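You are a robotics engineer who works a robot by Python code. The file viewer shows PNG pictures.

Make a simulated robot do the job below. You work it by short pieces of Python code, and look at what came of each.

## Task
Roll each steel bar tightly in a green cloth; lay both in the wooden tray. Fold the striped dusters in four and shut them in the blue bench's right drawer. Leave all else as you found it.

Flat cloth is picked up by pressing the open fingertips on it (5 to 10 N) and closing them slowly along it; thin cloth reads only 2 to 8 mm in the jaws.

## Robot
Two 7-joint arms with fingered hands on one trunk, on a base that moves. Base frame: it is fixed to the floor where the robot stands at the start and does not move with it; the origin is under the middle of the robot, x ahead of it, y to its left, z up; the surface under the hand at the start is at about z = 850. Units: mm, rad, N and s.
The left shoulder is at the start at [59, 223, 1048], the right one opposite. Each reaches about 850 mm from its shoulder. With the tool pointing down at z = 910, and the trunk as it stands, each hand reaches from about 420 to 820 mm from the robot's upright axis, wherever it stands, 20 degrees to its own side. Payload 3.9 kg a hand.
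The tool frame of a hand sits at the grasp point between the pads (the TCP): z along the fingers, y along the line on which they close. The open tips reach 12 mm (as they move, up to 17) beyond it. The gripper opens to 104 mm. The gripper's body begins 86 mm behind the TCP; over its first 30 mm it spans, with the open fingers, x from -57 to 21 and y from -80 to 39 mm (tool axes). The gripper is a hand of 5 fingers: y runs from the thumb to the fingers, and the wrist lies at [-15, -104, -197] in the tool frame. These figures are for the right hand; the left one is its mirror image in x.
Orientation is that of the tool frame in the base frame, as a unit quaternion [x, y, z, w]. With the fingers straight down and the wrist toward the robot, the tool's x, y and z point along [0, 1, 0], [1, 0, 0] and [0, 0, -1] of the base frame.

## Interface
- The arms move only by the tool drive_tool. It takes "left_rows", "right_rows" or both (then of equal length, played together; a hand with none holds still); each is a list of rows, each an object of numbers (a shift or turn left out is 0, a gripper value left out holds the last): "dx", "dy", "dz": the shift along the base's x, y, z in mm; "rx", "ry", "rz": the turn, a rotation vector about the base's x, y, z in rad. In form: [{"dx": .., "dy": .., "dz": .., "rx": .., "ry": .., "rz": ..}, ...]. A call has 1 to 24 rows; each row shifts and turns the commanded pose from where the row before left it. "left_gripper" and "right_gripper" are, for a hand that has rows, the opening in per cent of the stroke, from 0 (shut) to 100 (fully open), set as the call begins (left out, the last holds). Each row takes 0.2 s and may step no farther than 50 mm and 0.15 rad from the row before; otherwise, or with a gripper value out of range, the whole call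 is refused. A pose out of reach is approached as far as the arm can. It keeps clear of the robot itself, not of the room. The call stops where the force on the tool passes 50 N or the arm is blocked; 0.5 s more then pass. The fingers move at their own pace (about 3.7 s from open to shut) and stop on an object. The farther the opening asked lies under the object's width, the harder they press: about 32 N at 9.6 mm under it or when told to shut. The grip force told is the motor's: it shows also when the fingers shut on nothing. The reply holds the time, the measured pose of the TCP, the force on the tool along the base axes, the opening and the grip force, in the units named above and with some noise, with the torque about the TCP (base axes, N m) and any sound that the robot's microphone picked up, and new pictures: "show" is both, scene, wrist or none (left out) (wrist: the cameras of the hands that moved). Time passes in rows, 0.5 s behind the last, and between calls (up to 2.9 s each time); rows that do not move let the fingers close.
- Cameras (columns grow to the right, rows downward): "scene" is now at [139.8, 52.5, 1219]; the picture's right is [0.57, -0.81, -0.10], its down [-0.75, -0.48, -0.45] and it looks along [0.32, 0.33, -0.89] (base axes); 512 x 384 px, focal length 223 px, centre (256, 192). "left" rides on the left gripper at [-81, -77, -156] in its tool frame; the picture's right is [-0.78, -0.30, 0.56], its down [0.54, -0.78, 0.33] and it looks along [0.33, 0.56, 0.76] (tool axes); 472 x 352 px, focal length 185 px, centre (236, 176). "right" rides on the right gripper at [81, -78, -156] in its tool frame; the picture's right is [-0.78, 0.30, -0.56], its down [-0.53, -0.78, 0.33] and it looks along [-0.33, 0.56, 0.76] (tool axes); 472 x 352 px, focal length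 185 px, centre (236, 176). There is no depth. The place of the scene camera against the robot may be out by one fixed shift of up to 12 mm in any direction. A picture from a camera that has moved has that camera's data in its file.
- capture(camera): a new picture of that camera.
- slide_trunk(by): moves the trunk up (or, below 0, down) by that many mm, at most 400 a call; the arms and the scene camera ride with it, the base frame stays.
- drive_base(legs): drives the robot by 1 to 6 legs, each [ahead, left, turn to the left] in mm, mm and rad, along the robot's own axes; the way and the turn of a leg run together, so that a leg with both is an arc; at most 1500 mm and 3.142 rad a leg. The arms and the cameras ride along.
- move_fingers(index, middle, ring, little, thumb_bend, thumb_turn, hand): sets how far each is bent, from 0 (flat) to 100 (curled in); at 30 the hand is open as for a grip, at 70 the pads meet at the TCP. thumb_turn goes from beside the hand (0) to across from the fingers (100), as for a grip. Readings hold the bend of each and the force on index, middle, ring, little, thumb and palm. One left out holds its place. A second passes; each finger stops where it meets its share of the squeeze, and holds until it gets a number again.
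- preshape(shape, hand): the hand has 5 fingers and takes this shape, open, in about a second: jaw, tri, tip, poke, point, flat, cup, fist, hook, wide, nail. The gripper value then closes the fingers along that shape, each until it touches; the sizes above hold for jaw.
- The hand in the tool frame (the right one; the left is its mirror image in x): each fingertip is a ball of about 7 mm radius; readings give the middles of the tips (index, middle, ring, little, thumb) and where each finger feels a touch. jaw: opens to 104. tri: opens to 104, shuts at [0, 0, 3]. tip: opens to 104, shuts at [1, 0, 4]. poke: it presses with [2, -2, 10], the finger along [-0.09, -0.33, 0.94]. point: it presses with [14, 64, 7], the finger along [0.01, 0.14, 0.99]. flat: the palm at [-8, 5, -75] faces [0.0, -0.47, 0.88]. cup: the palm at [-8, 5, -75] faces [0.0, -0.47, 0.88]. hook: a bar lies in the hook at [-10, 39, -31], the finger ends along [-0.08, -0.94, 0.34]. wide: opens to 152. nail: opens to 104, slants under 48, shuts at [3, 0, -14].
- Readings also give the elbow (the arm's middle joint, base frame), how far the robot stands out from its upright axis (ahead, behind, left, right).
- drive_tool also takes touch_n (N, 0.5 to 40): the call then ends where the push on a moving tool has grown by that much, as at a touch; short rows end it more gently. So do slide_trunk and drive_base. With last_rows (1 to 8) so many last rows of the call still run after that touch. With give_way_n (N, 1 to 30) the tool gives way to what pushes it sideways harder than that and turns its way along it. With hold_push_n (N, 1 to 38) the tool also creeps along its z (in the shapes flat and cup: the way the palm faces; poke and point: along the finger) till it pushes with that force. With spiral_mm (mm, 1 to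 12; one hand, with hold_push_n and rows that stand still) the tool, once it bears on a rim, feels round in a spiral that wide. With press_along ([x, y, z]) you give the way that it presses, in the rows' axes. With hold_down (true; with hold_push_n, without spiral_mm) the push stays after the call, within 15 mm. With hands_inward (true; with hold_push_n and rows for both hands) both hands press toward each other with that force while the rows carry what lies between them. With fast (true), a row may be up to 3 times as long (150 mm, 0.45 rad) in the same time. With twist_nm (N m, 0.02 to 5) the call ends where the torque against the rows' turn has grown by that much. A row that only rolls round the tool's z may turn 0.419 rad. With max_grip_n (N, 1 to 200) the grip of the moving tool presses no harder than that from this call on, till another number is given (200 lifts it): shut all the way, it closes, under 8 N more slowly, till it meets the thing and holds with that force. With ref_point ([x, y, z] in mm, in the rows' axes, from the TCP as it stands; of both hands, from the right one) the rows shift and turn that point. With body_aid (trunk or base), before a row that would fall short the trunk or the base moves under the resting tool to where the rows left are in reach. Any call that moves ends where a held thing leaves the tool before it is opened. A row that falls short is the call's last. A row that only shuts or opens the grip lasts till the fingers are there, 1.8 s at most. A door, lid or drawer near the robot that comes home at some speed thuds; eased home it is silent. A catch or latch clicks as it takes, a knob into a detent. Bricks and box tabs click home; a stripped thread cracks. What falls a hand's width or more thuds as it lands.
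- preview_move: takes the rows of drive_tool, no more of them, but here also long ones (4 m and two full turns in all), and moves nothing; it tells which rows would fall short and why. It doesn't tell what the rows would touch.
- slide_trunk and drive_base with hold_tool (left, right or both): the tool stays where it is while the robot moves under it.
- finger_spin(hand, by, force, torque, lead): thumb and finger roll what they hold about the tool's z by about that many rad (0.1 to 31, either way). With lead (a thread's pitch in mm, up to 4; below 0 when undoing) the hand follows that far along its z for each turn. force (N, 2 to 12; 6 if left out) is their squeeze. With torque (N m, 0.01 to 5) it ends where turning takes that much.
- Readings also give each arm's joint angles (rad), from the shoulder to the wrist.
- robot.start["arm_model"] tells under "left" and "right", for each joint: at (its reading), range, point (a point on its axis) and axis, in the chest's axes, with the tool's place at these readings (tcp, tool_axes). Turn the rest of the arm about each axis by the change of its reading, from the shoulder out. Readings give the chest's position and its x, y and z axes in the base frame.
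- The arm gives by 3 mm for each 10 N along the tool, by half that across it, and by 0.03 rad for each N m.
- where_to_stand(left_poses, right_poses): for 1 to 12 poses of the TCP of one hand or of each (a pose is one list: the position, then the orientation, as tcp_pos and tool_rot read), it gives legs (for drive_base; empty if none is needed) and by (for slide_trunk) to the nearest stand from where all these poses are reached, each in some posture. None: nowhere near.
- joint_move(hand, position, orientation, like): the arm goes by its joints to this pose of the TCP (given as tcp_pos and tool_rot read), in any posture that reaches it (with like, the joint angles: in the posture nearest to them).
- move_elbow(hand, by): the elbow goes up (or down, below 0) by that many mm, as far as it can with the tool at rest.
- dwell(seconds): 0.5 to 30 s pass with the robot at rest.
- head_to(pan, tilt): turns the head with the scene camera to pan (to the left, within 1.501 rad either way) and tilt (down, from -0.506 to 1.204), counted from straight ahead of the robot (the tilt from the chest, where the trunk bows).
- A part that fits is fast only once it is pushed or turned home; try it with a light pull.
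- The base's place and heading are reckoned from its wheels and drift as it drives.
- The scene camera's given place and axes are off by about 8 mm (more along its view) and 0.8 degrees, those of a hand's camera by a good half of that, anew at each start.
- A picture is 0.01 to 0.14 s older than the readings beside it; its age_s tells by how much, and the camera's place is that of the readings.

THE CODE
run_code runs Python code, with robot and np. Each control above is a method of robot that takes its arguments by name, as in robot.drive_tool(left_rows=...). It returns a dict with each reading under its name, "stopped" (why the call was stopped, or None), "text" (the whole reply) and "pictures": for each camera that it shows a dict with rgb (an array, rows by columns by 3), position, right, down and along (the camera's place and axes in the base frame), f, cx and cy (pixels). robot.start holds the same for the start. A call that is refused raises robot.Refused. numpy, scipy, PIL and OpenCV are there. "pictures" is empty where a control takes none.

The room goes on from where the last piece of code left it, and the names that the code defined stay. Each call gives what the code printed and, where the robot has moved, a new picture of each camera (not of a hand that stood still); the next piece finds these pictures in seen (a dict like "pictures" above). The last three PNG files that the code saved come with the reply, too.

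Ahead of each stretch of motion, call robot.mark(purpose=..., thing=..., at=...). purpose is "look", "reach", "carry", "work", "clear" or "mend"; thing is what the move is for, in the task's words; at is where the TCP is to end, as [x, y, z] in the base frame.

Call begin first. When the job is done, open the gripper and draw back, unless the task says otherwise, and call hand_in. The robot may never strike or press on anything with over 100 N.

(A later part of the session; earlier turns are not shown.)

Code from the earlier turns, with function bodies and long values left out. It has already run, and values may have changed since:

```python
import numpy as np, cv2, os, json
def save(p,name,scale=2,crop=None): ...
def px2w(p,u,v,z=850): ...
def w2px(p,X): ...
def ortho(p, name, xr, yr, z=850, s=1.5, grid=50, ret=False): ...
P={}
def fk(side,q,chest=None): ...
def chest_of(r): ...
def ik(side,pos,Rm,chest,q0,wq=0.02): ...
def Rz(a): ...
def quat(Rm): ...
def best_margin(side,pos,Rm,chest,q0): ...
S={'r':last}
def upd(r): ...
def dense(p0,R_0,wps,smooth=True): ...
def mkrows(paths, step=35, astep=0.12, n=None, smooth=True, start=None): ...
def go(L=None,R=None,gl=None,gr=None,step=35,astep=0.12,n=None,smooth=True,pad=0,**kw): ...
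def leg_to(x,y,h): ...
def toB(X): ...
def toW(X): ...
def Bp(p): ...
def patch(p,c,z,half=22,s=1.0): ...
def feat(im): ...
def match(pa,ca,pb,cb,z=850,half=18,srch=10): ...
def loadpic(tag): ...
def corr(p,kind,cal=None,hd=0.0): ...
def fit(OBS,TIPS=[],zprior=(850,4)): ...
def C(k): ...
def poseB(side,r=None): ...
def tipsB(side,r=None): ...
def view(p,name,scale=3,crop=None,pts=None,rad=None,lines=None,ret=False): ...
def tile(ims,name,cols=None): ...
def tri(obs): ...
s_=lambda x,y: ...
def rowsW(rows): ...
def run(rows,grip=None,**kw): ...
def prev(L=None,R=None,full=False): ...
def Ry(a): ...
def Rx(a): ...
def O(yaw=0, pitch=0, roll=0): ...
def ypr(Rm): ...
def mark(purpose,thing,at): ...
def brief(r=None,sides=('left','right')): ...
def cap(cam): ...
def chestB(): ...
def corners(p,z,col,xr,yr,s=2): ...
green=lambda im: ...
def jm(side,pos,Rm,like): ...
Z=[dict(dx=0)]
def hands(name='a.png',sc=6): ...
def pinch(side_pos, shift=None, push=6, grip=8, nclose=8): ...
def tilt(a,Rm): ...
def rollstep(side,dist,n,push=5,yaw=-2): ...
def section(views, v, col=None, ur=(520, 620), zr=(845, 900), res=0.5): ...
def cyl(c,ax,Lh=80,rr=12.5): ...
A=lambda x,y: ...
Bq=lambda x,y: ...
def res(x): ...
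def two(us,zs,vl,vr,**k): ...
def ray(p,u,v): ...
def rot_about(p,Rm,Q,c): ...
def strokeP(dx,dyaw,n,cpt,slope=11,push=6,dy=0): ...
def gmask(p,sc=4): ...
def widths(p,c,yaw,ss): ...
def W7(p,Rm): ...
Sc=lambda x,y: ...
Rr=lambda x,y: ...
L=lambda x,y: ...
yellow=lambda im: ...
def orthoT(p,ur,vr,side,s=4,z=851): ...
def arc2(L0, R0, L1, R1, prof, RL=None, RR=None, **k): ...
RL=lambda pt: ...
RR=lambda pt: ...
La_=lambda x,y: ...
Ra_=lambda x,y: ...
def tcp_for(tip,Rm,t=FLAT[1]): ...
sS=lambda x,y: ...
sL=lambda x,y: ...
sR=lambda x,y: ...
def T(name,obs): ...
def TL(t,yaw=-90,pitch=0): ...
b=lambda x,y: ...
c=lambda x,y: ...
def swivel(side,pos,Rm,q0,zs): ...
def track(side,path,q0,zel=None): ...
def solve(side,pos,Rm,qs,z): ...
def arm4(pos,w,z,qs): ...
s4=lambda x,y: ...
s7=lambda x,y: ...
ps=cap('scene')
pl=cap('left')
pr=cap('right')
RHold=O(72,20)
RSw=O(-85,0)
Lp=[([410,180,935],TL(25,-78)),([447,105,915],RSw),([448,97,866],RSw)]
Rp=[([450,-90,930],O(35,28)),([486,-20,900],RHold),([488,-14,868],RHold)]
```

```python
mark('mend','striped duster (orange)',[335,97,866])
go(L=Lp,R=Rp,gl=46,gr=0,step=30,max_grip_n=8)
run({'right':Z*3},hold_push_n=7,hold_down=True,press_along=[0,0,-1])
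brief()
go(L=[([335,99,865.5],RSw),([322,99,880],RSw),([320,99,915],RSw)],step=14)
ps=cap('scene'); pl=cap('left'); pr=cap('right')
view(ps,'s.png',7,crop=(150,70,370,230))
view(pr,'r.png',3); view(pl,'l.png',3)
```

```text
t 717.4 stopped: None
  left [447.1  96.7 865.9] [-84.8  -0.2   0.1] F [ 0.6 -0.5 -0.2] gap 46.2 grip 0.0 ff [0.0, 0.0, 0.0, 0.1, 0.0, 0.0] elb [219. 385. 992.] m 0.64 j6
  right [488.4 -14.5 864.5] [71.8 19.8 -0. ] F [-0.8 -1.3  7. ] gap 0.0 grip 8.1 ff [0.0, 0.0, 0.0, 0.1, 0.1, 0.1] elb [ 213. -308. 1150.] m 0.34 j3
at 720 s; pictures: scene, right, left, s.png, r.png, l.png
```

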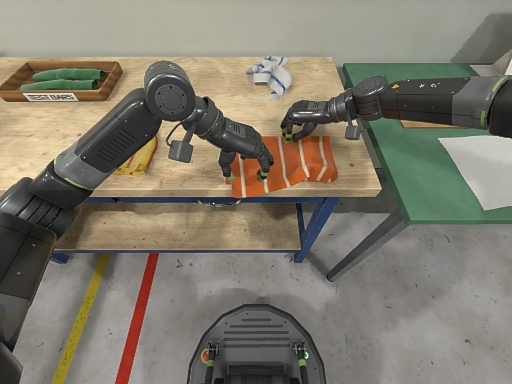

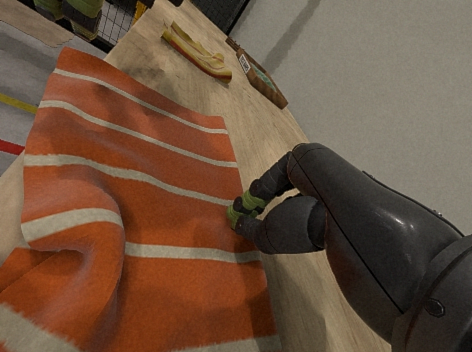

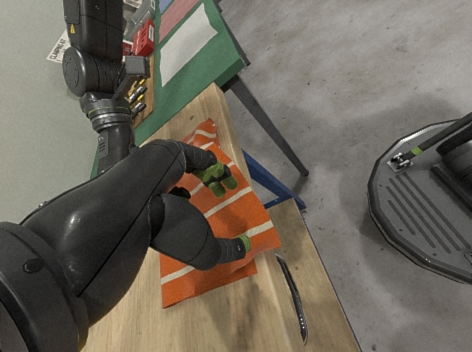

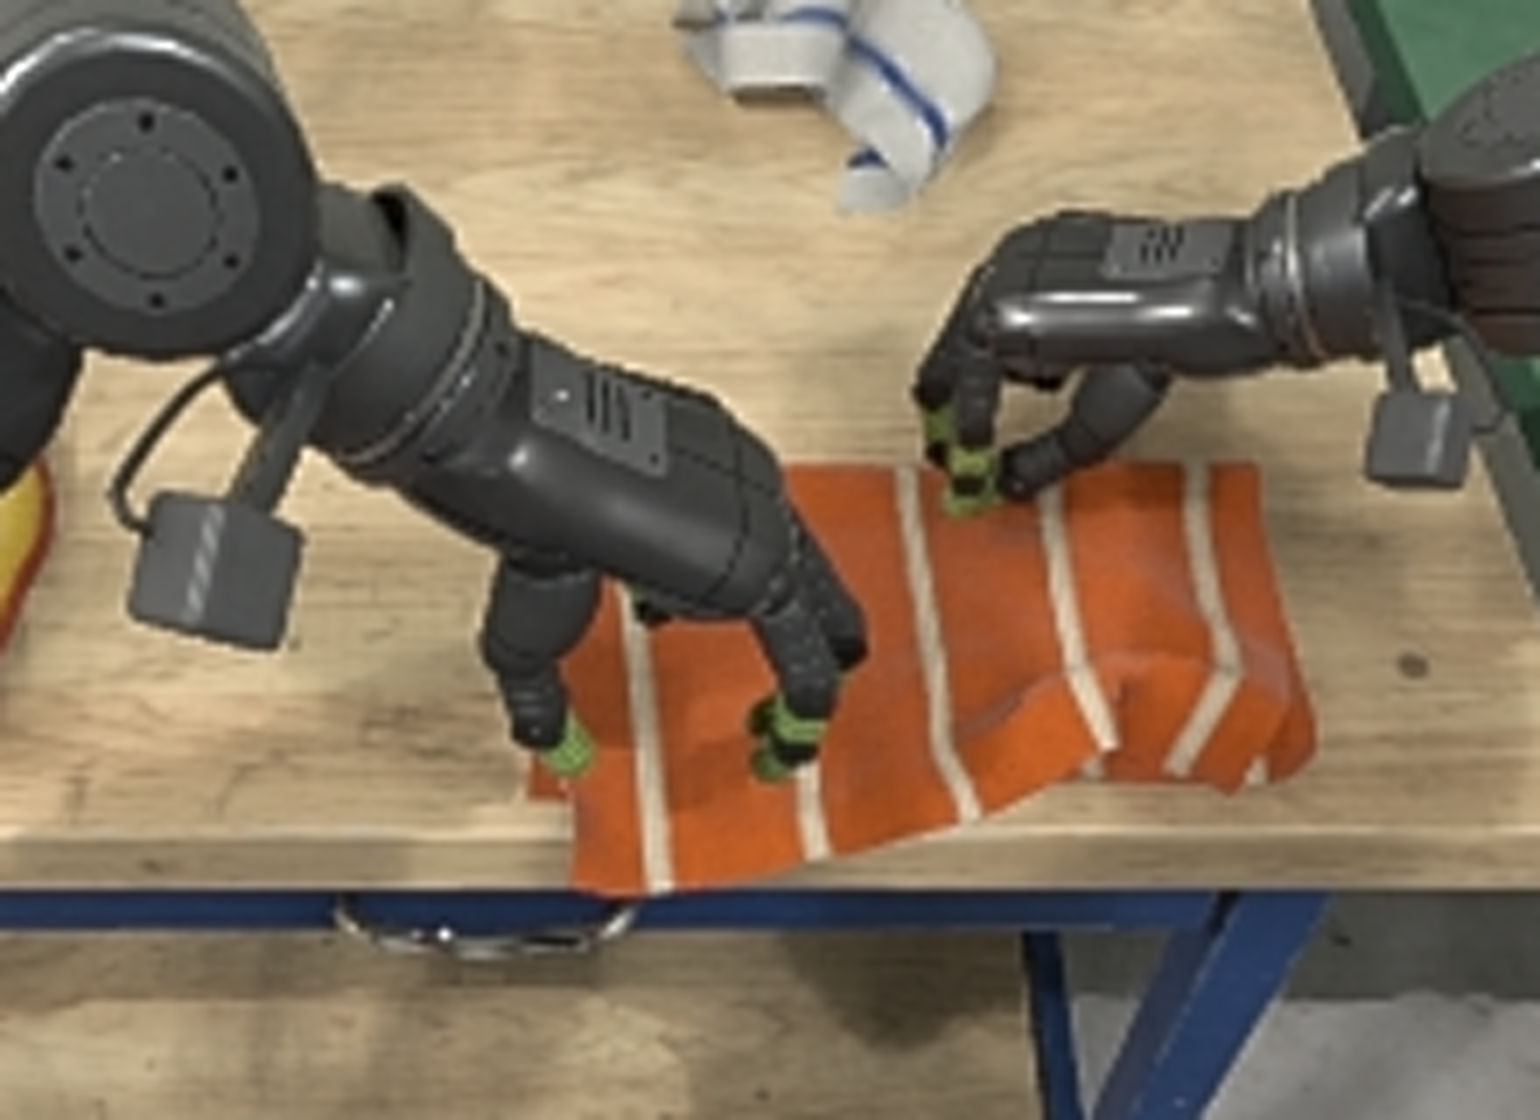

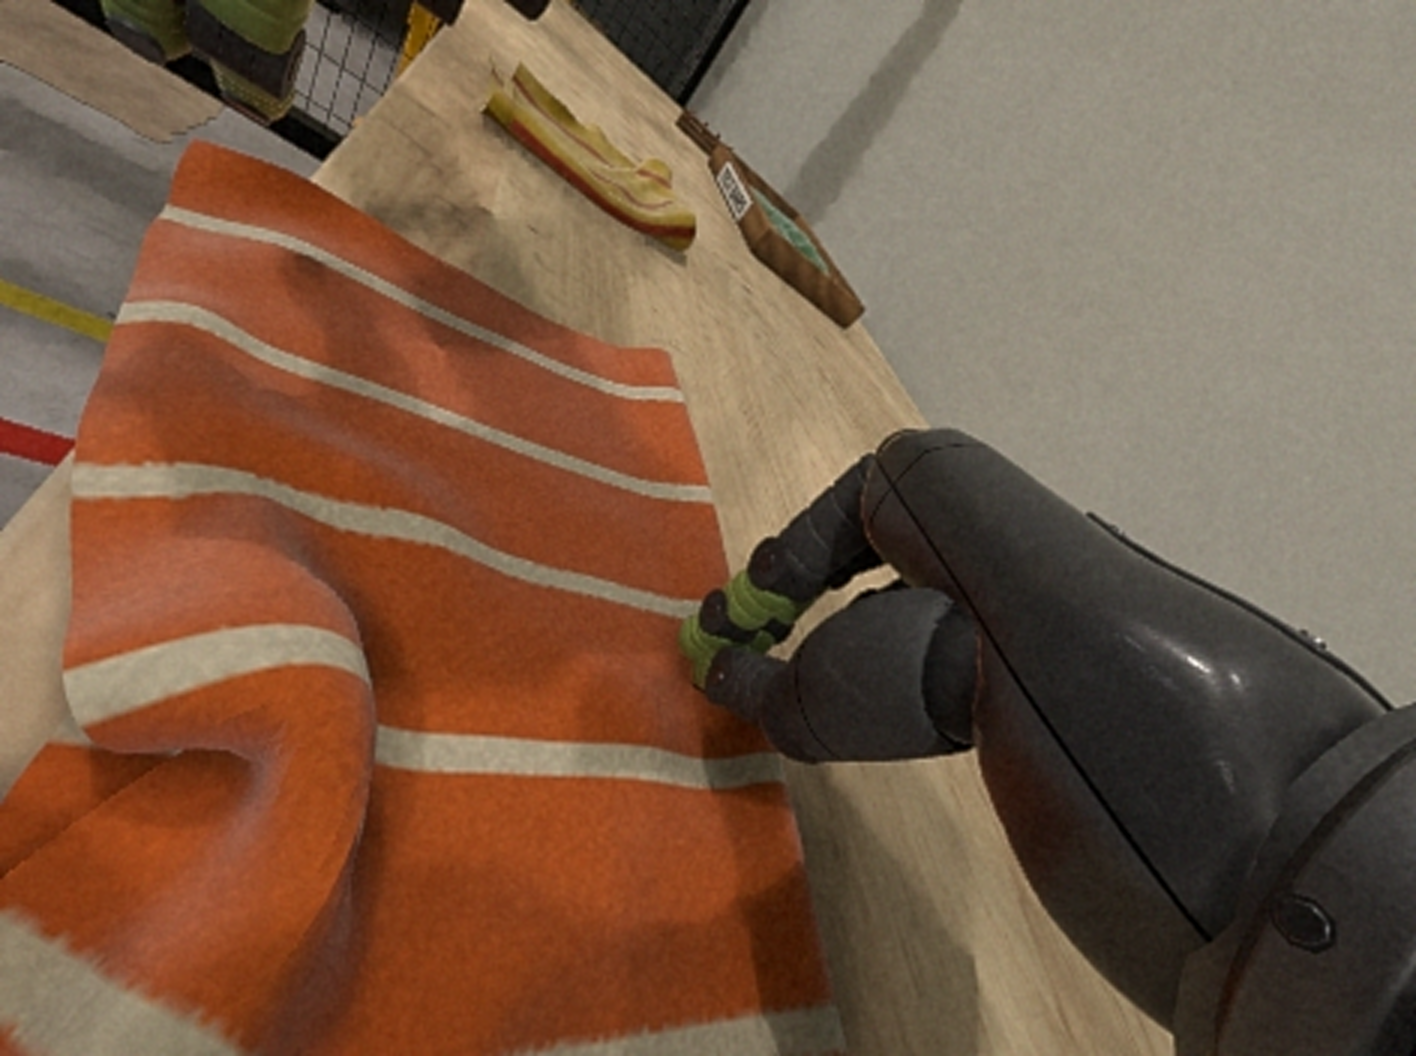

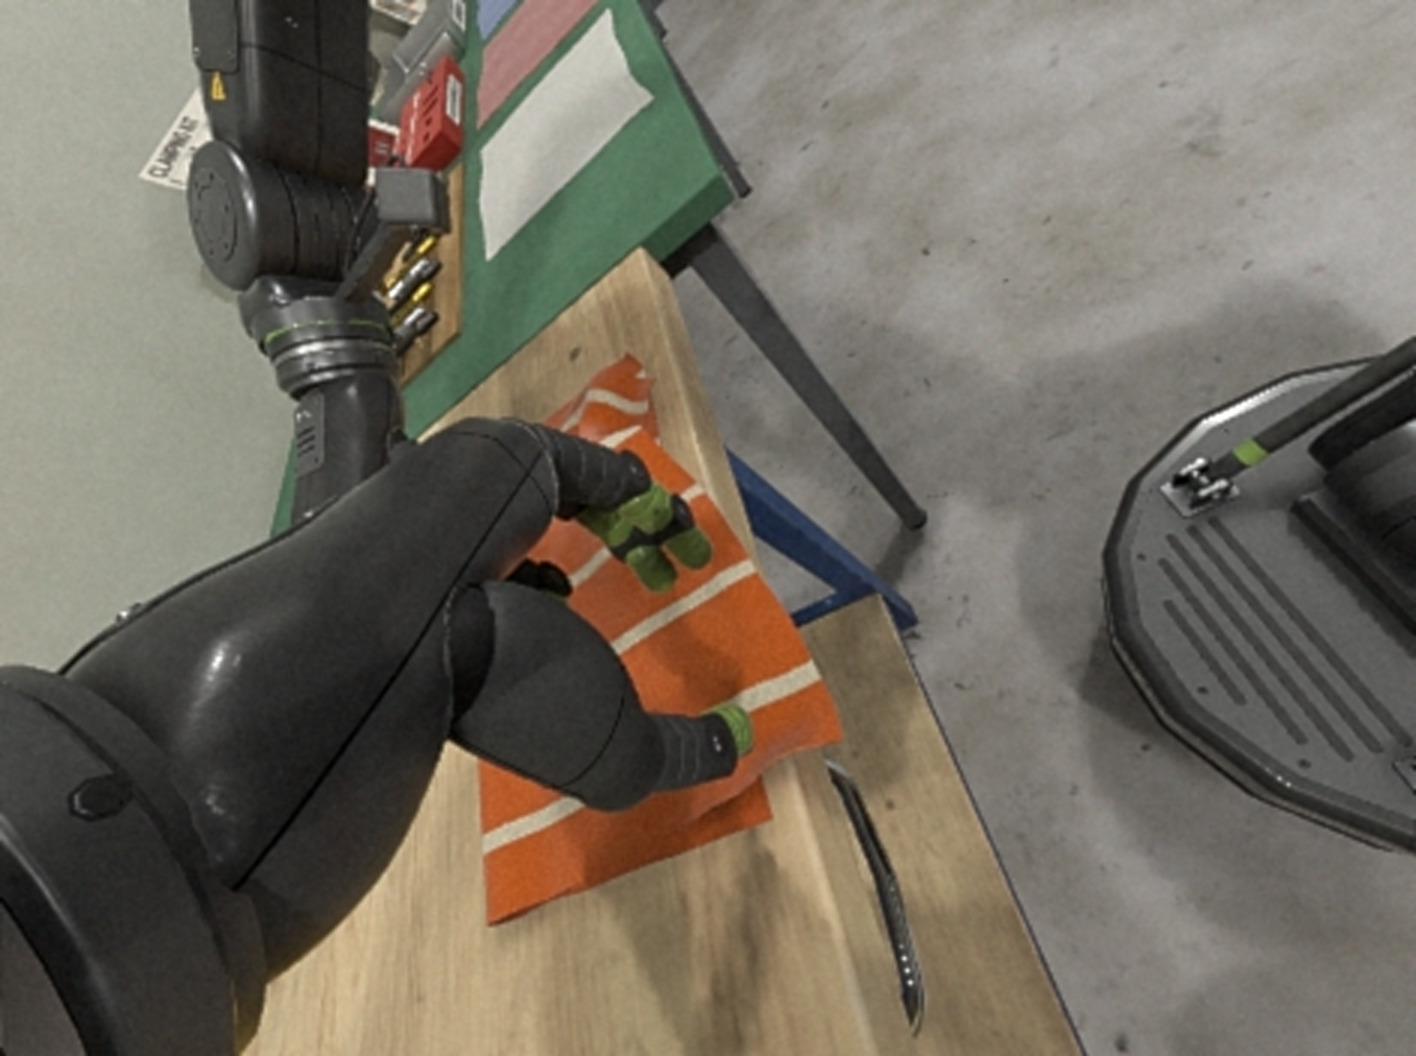

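```python
ortho(ps,'o.png',(280,560),(-160,200),z=855,s=4,grid=20)
T('C',[(ps,s7(570,888)),(pl,(842/3,740/3)),(pr,(192/3,140/3))])
T('s3 top',[(ps,s7(968,820)),(pl,(700/3,488/3)),(pr,(72/3,480/3))])
T('s4 top',[(ps,s7(1105,748)),(pr,(70/3,700/3))])
T('bottom NL',[(ps,s7(528,797)),(pl,(772/3,820/3))])
T('fold L',[(pr,(668/3,350/3)),(pl,(490/3,925/3))])
```

```text
C [302.3 135.6 856.8] [[-0.4, -0.1], [0.9, -1.7], [1.9, 0.8]]
s3 top [332.8  -5.2 853.2] [[0.1, -0.1], [0.8, -0.7], [4.2, -0.3]]
s4 top [352.1 -54.3 868.2] [[0.4, 0.3], [4.0, -2.3]]
bottom NL [347.5 153.9 845.7] [[-0.2, 0.2], [-0.5, -0.2]]
fold L [488.6 162.3 869.5] [[0.1, -0.0], [0.2, -0.1]]
at 720 s; pictures: o.png
```

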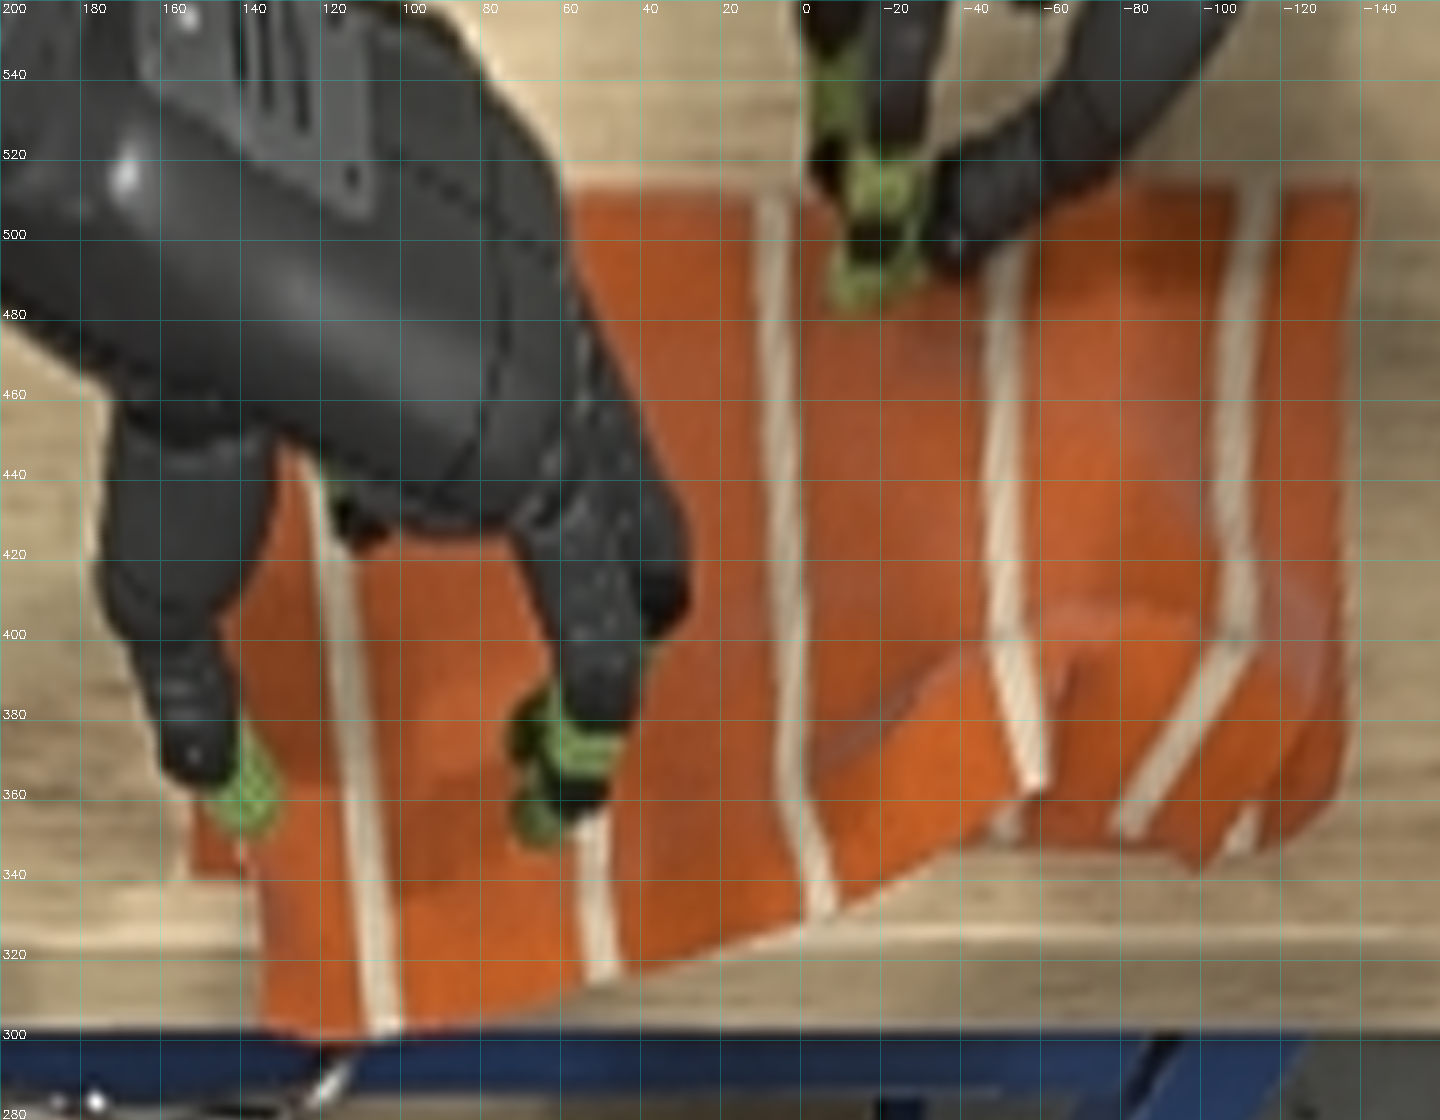

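```python
view(pl,'l.png',14,crop=(170,105,240,170))
view(ps,'s.png',16,crop=(290,140,350,195))
T('s5 crest',[(ps,s7(1232,672)),(pl,(588/3,393/3))])
```

```text
s5 crest [ 383.2 -102.4  873.5] [[-0.0, 0.2], [-0.2, 0.0]]
at 720 s; pictures: l.png, s.png
```

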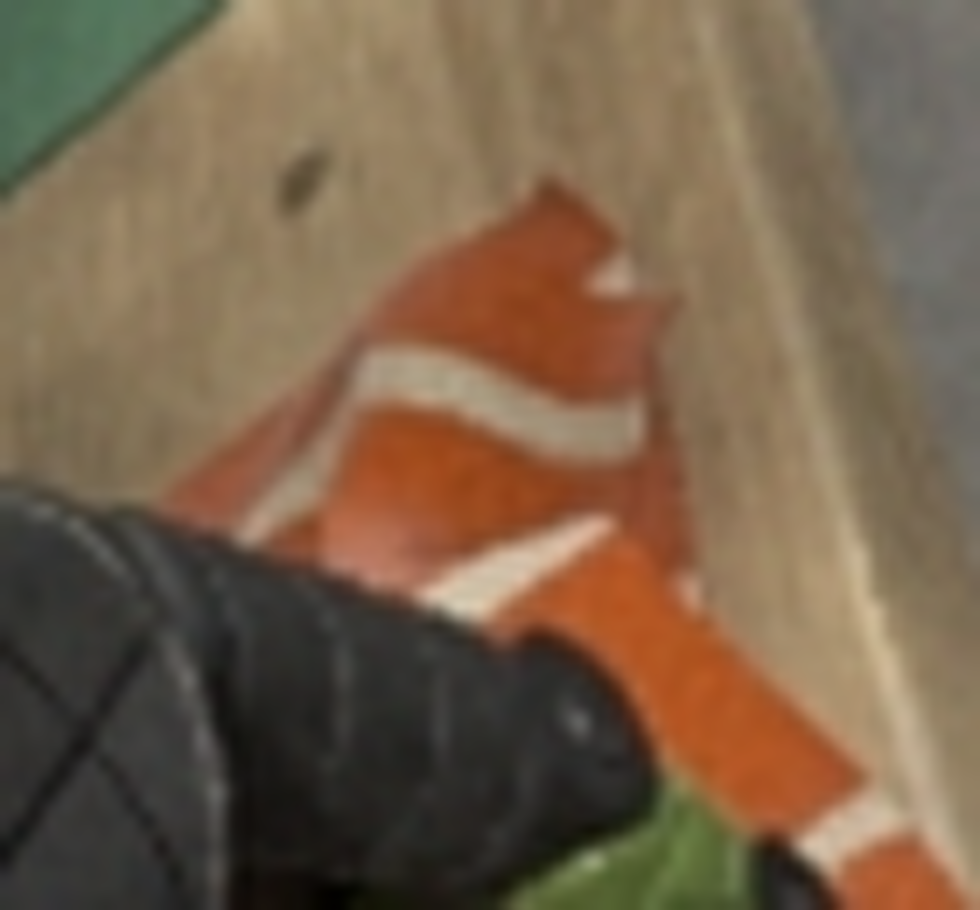

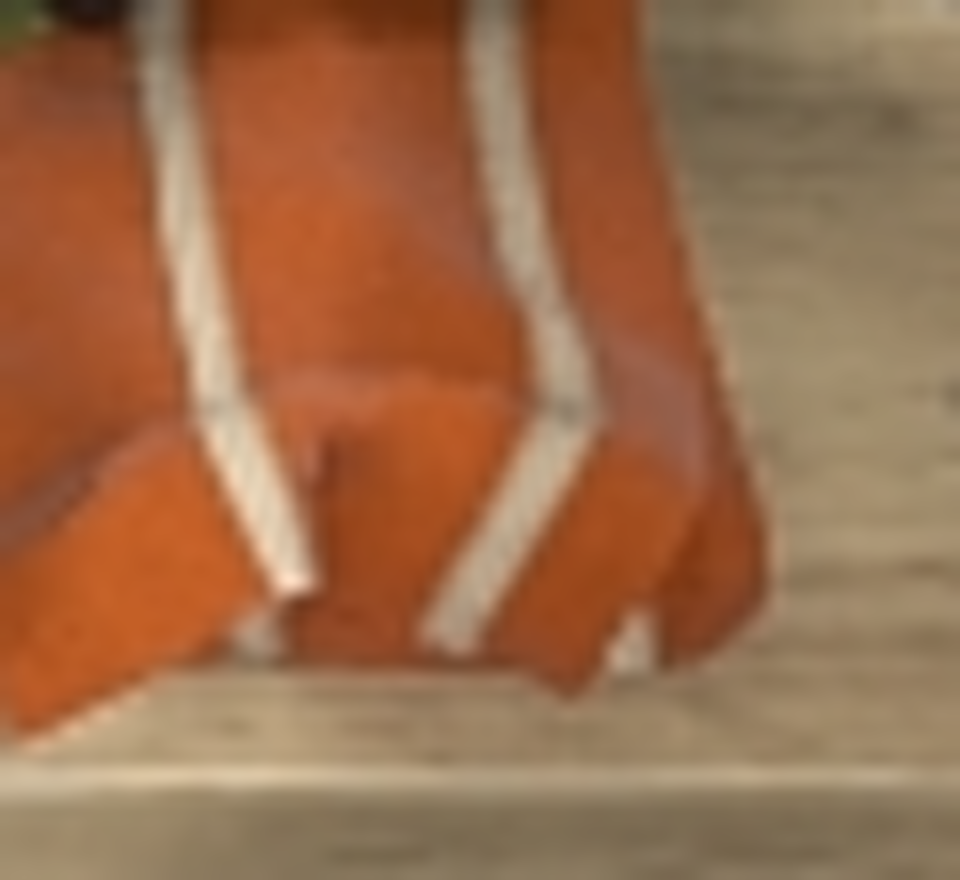

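```python
RLk=O(-8,55); RRk=O(-15,0.7)
Lp=[([300,115,905],O(-50,25)),([280,122,872],O(-15,50)),([290,122,860],RLk),([316,122,858],RLk)]
Rp=[([480,-30,900],O(60,15)),([420,-85,915],O(15,5)),([382,-105,895],RRk),([380,-106,866],RRk)]
prev(L=Lp,R=Rp)
prev(L=Lp+[([400,135,975],O(-8,45)),([545,140,1020],O(-8,30)),([400,143,945],O(-8,45)),([358,143,868],O(-8,55))],R=Rp+[([430,-110,940],O(-5,0)),([550,-112,975],O(0,0)),([440,-112,925],O(0,0)),([392,-112,868],O(0,0))])
prev(L=[([300,60,920],O(-40,30)),([370,12,875],O(0,40)),([312,12,858],O(0,55)),([290,12,858],O(0,55)),([312,12,1020],O(0,55))])
```

```text
PREV: right hand would fall short: row 2, 3, 4 (row 2: joint 5, 7 at its end (1 is at the shoulder); short by 9.0 mm and 0.105 rad; another posture of the arm reaches the last pose; with body_aid the robot looks for a place from which the rows are in reach)
PREV: right hand would fall short: row 2, 3, 4, 5, 6, 7, 8 (row 2: joint 5, 7 at its end (1 is at the shoulder); short by 9.0 mm and 0.105 rad; another posture of the arm reaches the last pose; with body_aid the robot looks for a place from which the rows are in reach)
PREV: every row is in reach
at 720 s; pictures: scene
```

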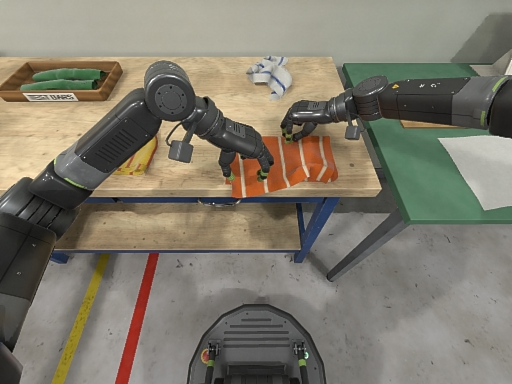

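```python
print(S['r']['right_joint angles'],S['r']['left_joint angles'])
ch=chestB(); q0=np.array(S['r']['right_joint angles'])
p,Rm=poseB('right',S['r'])
swivel('right',p,Rm,q0,[1150,1100,1050,1000,960]);print()
for pos,Rm in Rp+[([550,-112,975],O(0,0))]:
    for z in (1150,1050,980):
        q=solve('right',np.array(pos,float),Rm,np.array([1.3,0.9,-1.0,2.0,1.0,-1.2,0.7]),z); print(pos,z,q.round(2))
```

```text
[1.838, 0.557, -2.229, 1.265, 0.003, 0.588, 1.559] [1.159, 0.501, -0.911, 1.859, 1.442, -1.433, -0.326]
1150 [ 1.84  0.55 -2.24  1.26  0.02  0.58  1.55] [ 214. -307. 1150.] m 0.32
1100 [ 1.64  0.63 -1.86  1.26 -0.52  0.63  1.89] [ 204. -329. 1100.] m 0.70
1050 [ 1.43  0.65 -1.48  1.26 -0.92  0.76  2.1 ] [ 195. -333. 1050.] m 0.90
1000 [ 1.22  0.6  -1.11  1.26 -1.25  0.92  2.22] [ 186. -321. 1000.] m 0.78
960 [ 1.07  0.51 -0.8   1.26 -1.49  1.09  2.26] [ 180. -298.  960.] m 0.74

[480, -30, 900] 1150 [ 1.85  0.7  -2.01  1.49  2.33 -0.46 -0.74]
[480, -30, 900] 1050 [ 1.4   0.73 -1.32  1.49  1.73 -0.78 -0.46]
[480, -30, 900] 980 [ 1.12  0.61 -0.85  1.49  1.45 -1.05 -0.46]
[420, -85, 915] 1150 [ 1.86  0.86 -1.85  1.98  0.99 -0.97  1.09]
[420, -85, 915] 1050 [ 1.37  0.85 -1.23  1.98  0.89 -1.25  0.86]
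[420, -85, 915] 980 [ 1.07  0.73 -0.84  1.98  0.78 -1.45  0.68]
[382, -105, 895] 1150 [ 1.85  0.79 -1.86  2.09  0.94 -1.39  1.67]
[382, -105, 895] 1050 [ 1.39  0.79 -1.32  2.09  0.77 -1.66  1.44]
[382, -105, 895] 980 [ 1.1   0.69 -0.96  2.09  0.61 -1.82  1.24]
[380, -106, 866] 1150 [ 1.85  0.77 -1.97  2.08  0.88 -1.33  1.74]
[380, -106, 866] 1050 [ 1.39  0.81 -1.42  2.08  0.73 -1.58  1.5 ]
[380, -106, 866] 980 [ 1.09  0.73 -1.05  2.08  0.58 -1.73  1.3 ]
[550, -112, 975] 1150 [ 1.8   0.59 -1.61  1.33  1.22 -1.17  0.82]
[550, -112, 975] 1050 [ 1.42  0.48 -0.93  1.33  0.8  -1.49  0.61]
[550, -112, 975] 980 [ 1.19  0.18 -0.34  1.33  0.3  -1.7   0.28]
at 720 s; pictures: none, as the robot has not moved
```

```python
qa=solve('right',np.array([484,-20,905.]),O(72,20),q0,1160)
for z in (1150,1100,1050):
    qb=solve('right',np.array([390,-102,915.]),RRk,np.array([1.3,0.9,-1.0,2.0,1.0,-1.2,0.7]),z)
    Ts=np.array([fk('right',qa*(1-s)+qb*s,ch)[0] for s in np.linspace(0,1,11)])
    print(qb.round(2)); print(Ts.round().tolist())
```

```text
[ 1.84  0.78 -1.79  2.06  0.97 -1.43  1.61]
[[484.0, -20.0, 905.0], [502.0, 1.0, 928.0], [518.0, 11.0, 947.0], [529.0, 13.0, 961.0], [534.0, 6.0, 968.0], [532.0, -5.0, 967.0], [522.0, -21.0, 960.0], [502.0, -38.0, 949.0], [472.0, -58.0, 935.0], [435.0, -79.0, 923.0], [390.0, -102.0, 915.0]]
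[ 1.61  0.8  -1.51  2.06  0.89 -1.57  1.51]
[[484.0, -20.0, 905.0], [504.0, 5.0, 926.0], [521.0, 18.0, 946.0], [533.0, 19.0, 960.0], [539.0, 12.0, 967.0], [538.0, -1.0, 966.0], [526.0, -17.0, 958.0], [505.0, -36.0, 946.0], [475.0, -57.0, 933.0], [436.0, -78.0, 922.0], [390.0, -102.0, 915.0]]
[ 1.39  0.76 -1.25  2.06  0.79 -1.7   1.4 ]
[[484.0, -20.0, 905.0], [505.0, 11.0, 925.0], [523.0, 28.0, 945.0], [536.0, 31.0, 959.0], [543.0, 24.0, 966.0], [541.0, 10.0, 965.0], [530.0, -8.0, 958.0], [508.0, -29.0, 946.0], [477.0, -52.0, 933.0], [437.0, -76.0, 922.0], [390.0, -102.0, 915.0]]
at 720 s; pictures: none, as the robot has not moved
```

```python
mark('mend','striped duster (orange)',[380,-106,866])
go(R=[([484,-20,905],None)],step=25)
jm('right',np.array([390,-102,915.]),RRk,qb)
print(S['r']['right_joint angles'])
Lp=[([295,115,905],O(-50,25)),([280,122,872],O(-15,50)),([288,122,860],RLk)]
Rp=[([385,-104,905],RRk),([382,-105,897],RRk),([381,-106,890],RRk)]
prev(L=Lp,R=Rp)
go(L=Lp,R=Rp,gl=26,gr=36,step=25,max_grip_n=11,pad=1)
brief(); print(tipsB('left')[[0,1,4]].round(1)); print(tipsB('right')[[0,1,4]].round(1))
ps=cap('scene'); pl=cap('left'); pr=cap('right')
tp=tipsB('right')[[0,1,4]]; dn=[t-[0,0,t[2]-857] for t in tp]
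tile([view(pl,None,4,crop=(130,80,370,300),ret=True),view(pr,None,4,crop=(90,100,330,320),pts=dn,rad=5,ret=True)],'t.png')
```

```text
[1.381, 0.773, -1.236, 2.063, 0.792, -1.702, 1.389]
PREV: every row is in reach
t 728.3 stopped: None
  left [287.  122.1 860.2] [-7.8 54.9 -0.1] F [ 0.3  0.1 -0.1] gap 25.8 grip 0.0 ff [0.0, 0.1, 0.1, 0.1, 0.0, 0.1] elb [-165.  338.  800.] m 0.22 j4
  right [ 380.6 -105.9  891. ] [-14.9   1.1   0.1] F [-0.4  0.1  0. ] gap 38.1 grip 0.0 ff [0.1, 0.0, 0.0, 0.0, 0.0, 0.0] elb [ 159. -369. 1038.] m 0.34 j6
[[300.2 111.4 874.6]
 [303.  128.  875.4]
 [277.6 123.4 841.1]]
[[ 407.9 -104.3  887.5]
 [ 403.8 -120.4  887.6]
 [ 355.2  -98.7  887.7]]
at 728 s; pictures: scene, right, left, t.png
```

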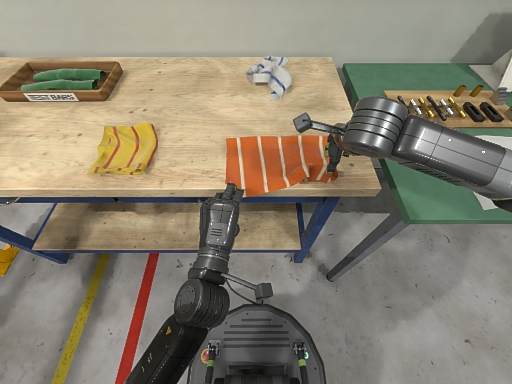

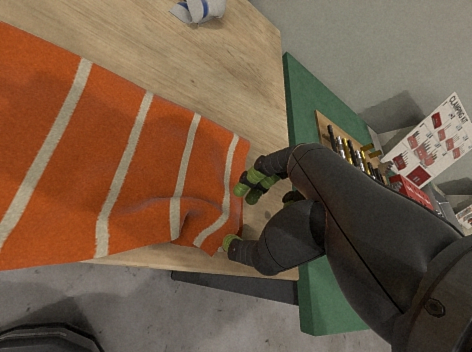

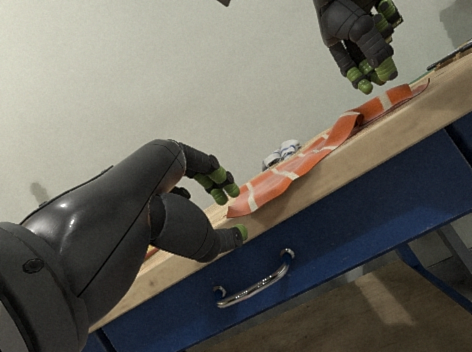

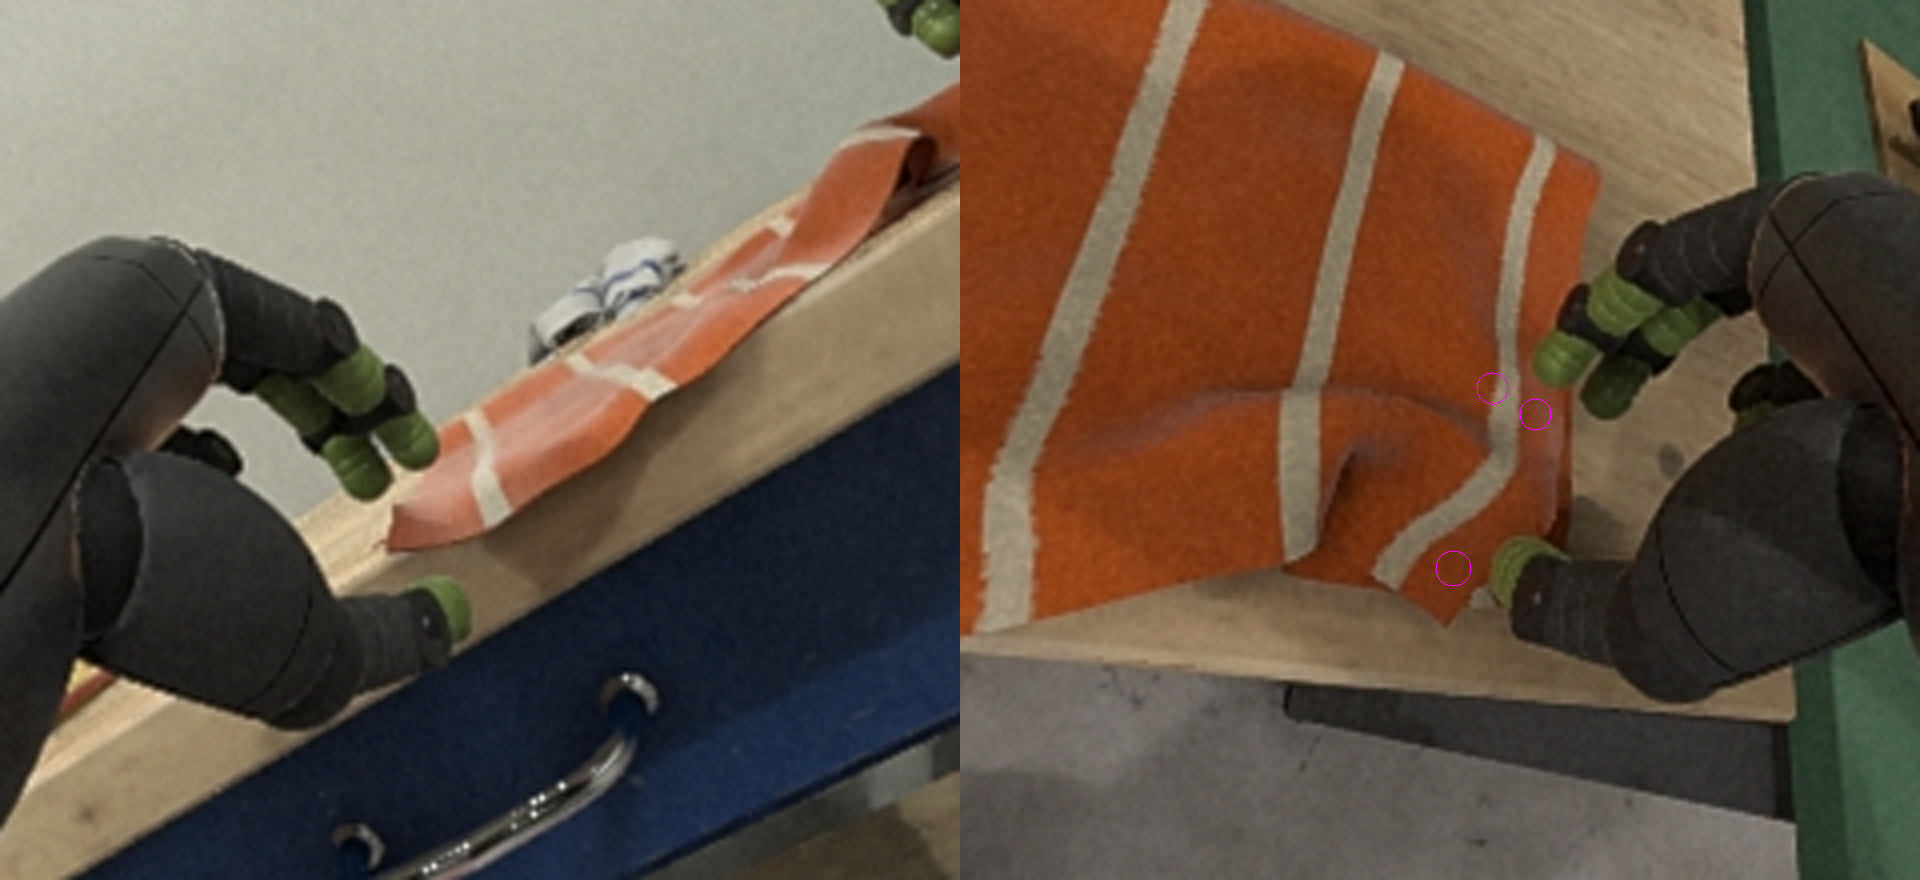

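```python
P['hdl_l3']=pl; P['hdl_s3']=ps
go(L=[([314,121,857],RLk)],R=[([380,-106,866],RRk)],step=10)
run({'right':Z*3},hold_push_n=3.5)
run({'left':Z*7,'right':Z*7},{'left':0,'right':0},max_grip_n=11)
brief()
go(L=[([318,124,875],RLk),([335,128,910],O(-8,52))],R=[([381,-107,880],RRk),([392,-109,905],O(-12,0))],step=14,pad=1)
brief()
ps=cap('scene'); pl=cap('left'); pr=cap('right')
tile([view(pl,None,4,crop=(130,80,370,300),ret=True),view(pr,None,4,crop=(90,100,330,320),ret=True)],'t.png')
view(ps,'s.png',7,crop=(170,70,390,230))
```

```text
t 734.0 stopped: None
  left [314.2 121.  857.5] [-7.8 55.  -0.1] F [ 0.4  0.  -0.2] gap 0.0 grip 11.5 ff [0.0, 0.0, 0.1, 0.0, 0.0, 0.0] elb [-120.  356.  793.] m 0.28 j4
  right [ 380.7 -104.9  864.1] [-14.9   0.7   0.1] F [-0.4  0.2  4.8] gap 0.0 grip 10.8 ff [0.1, 0.0, 0.1, 0.0, 0.0, 0.0] elb [ 156. -368. 1027.] m 0.38 j6
t 735.4 stopped: None
  left [335.5 127.7 909.8] [-8.1 52.2  0.1] F [ 0.5  0.1 -0.3] gap 0.0 grip 10.3 ff [0.1, 0.0, 0.1, 0.1, 0.1, 0.1] elb [-60. 358. 790.] m 0.16 j4
  right [ 392.7 -109.9  902.1] [-12.4  -0.2   0. ] F [-0.2  0.4 -0.3] gap 0.0 grip 11.7 ff [0.0, 0.0, 0.1, 0.0, 0.1, 0.0] elb [ 160. -370. 1044.] m 0.37 j6
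at 736 s; pictures: scene, right, left, t.png, s.png
```

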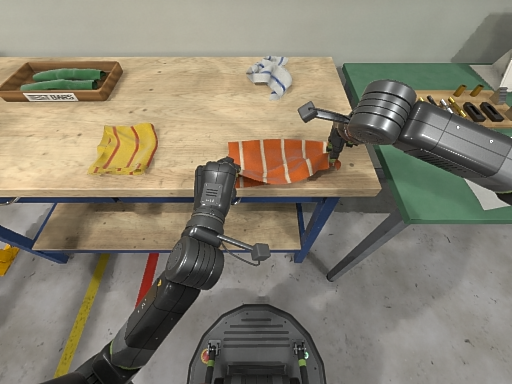

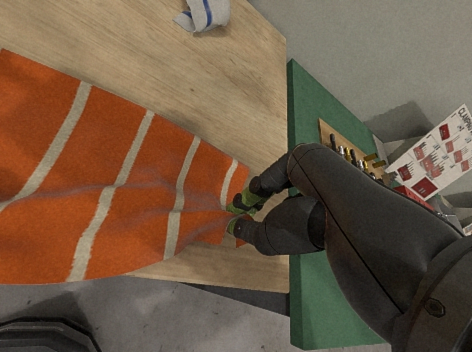

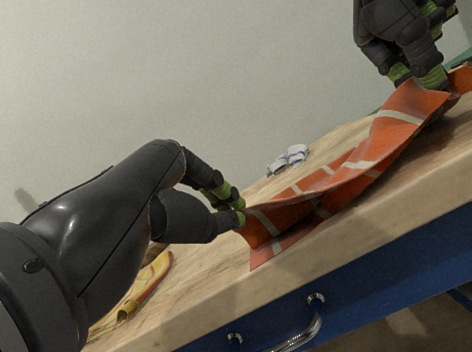

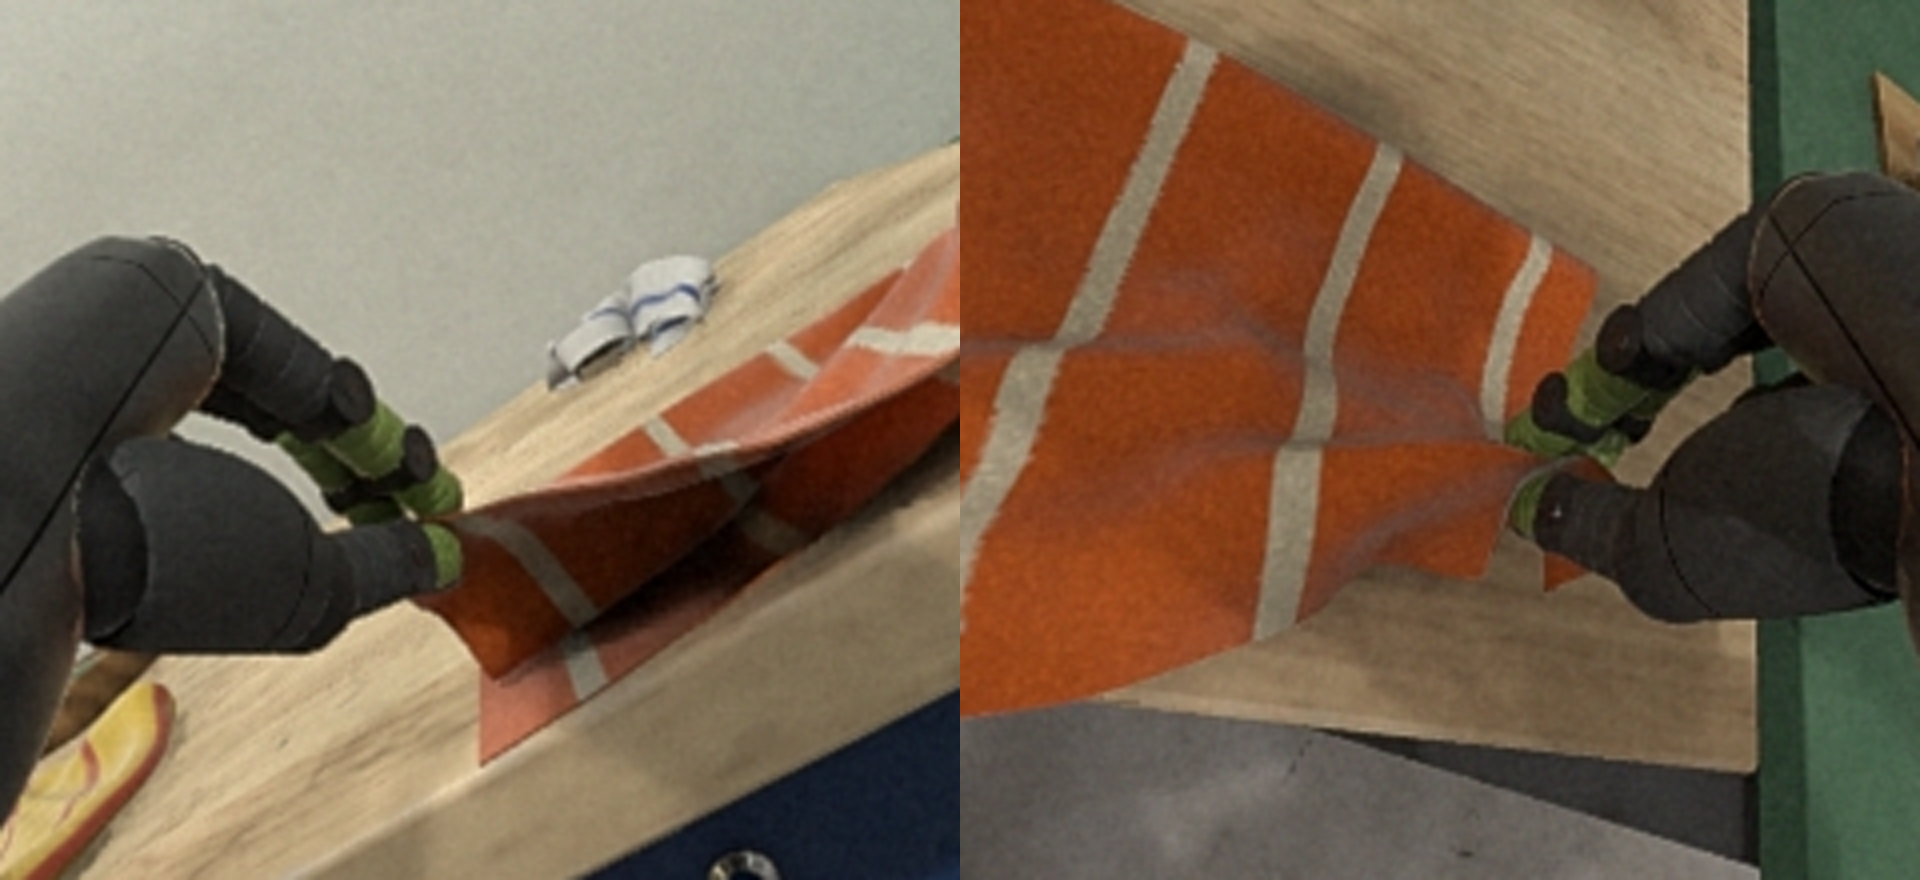

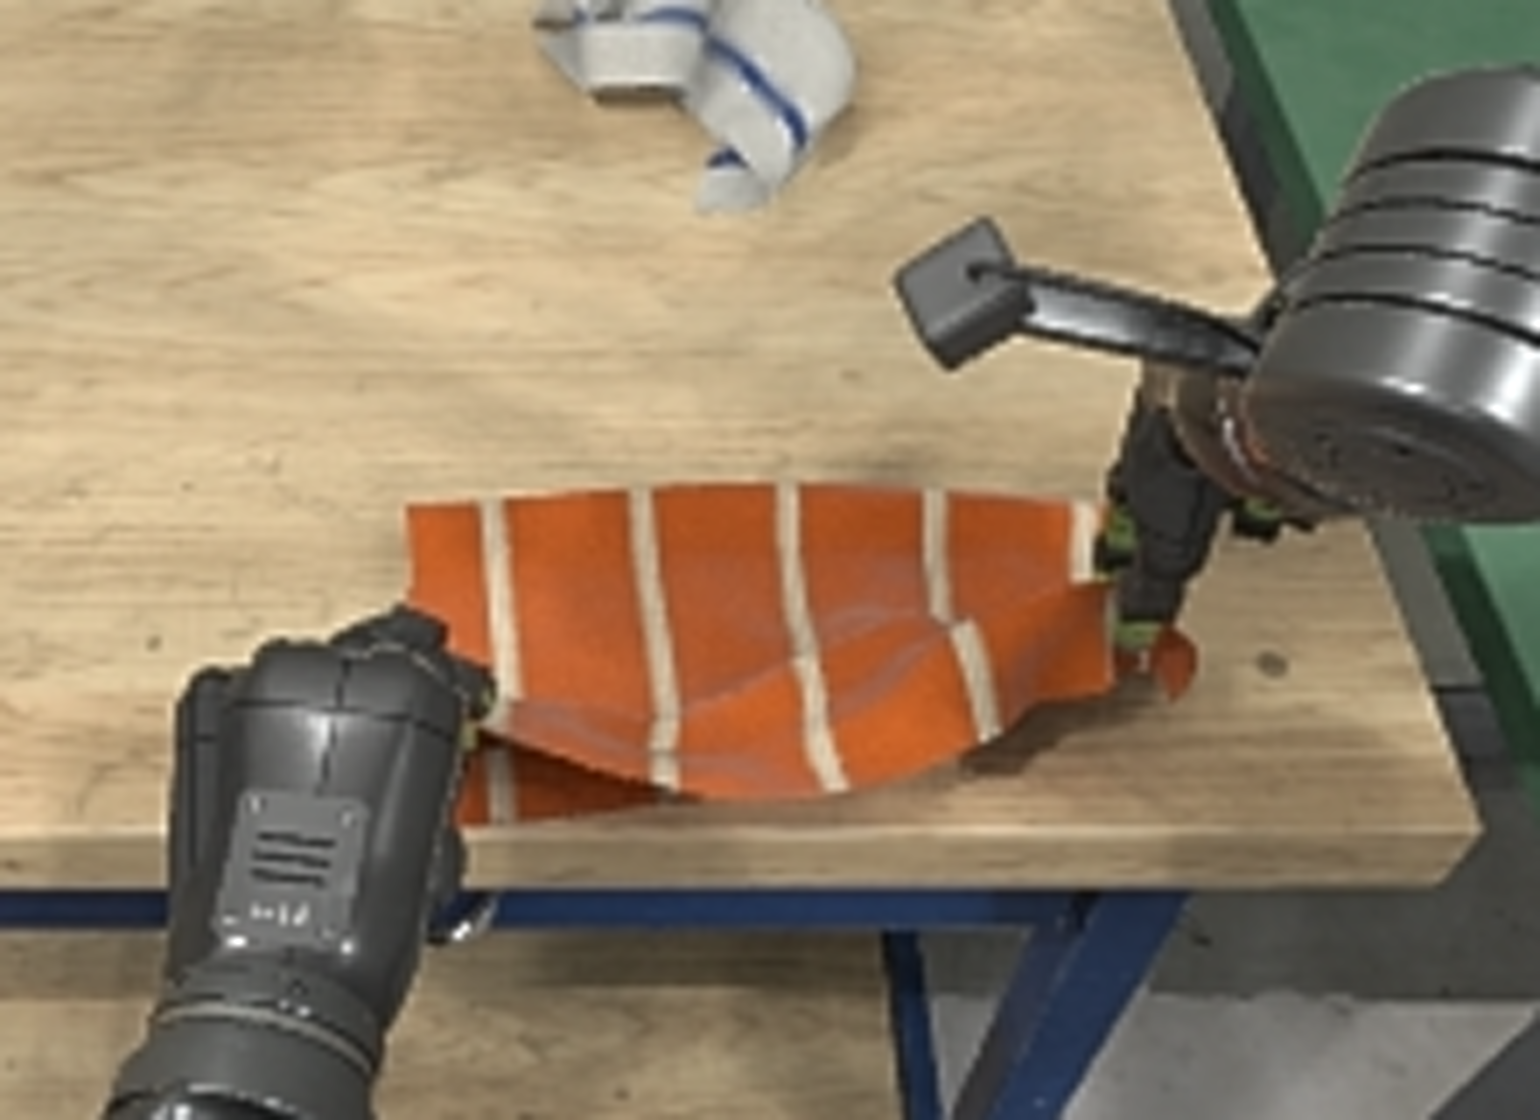

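```python
view(pl,'l.png',9,crop=(320,30,472,200))
view(pr,'r.png',10,crop=(160,140,300,280))
view(ps,'s.png',16,crop=(280,130,360,200))
```

```text
at 736 s; pictures: l.png, r.png, s.png
```

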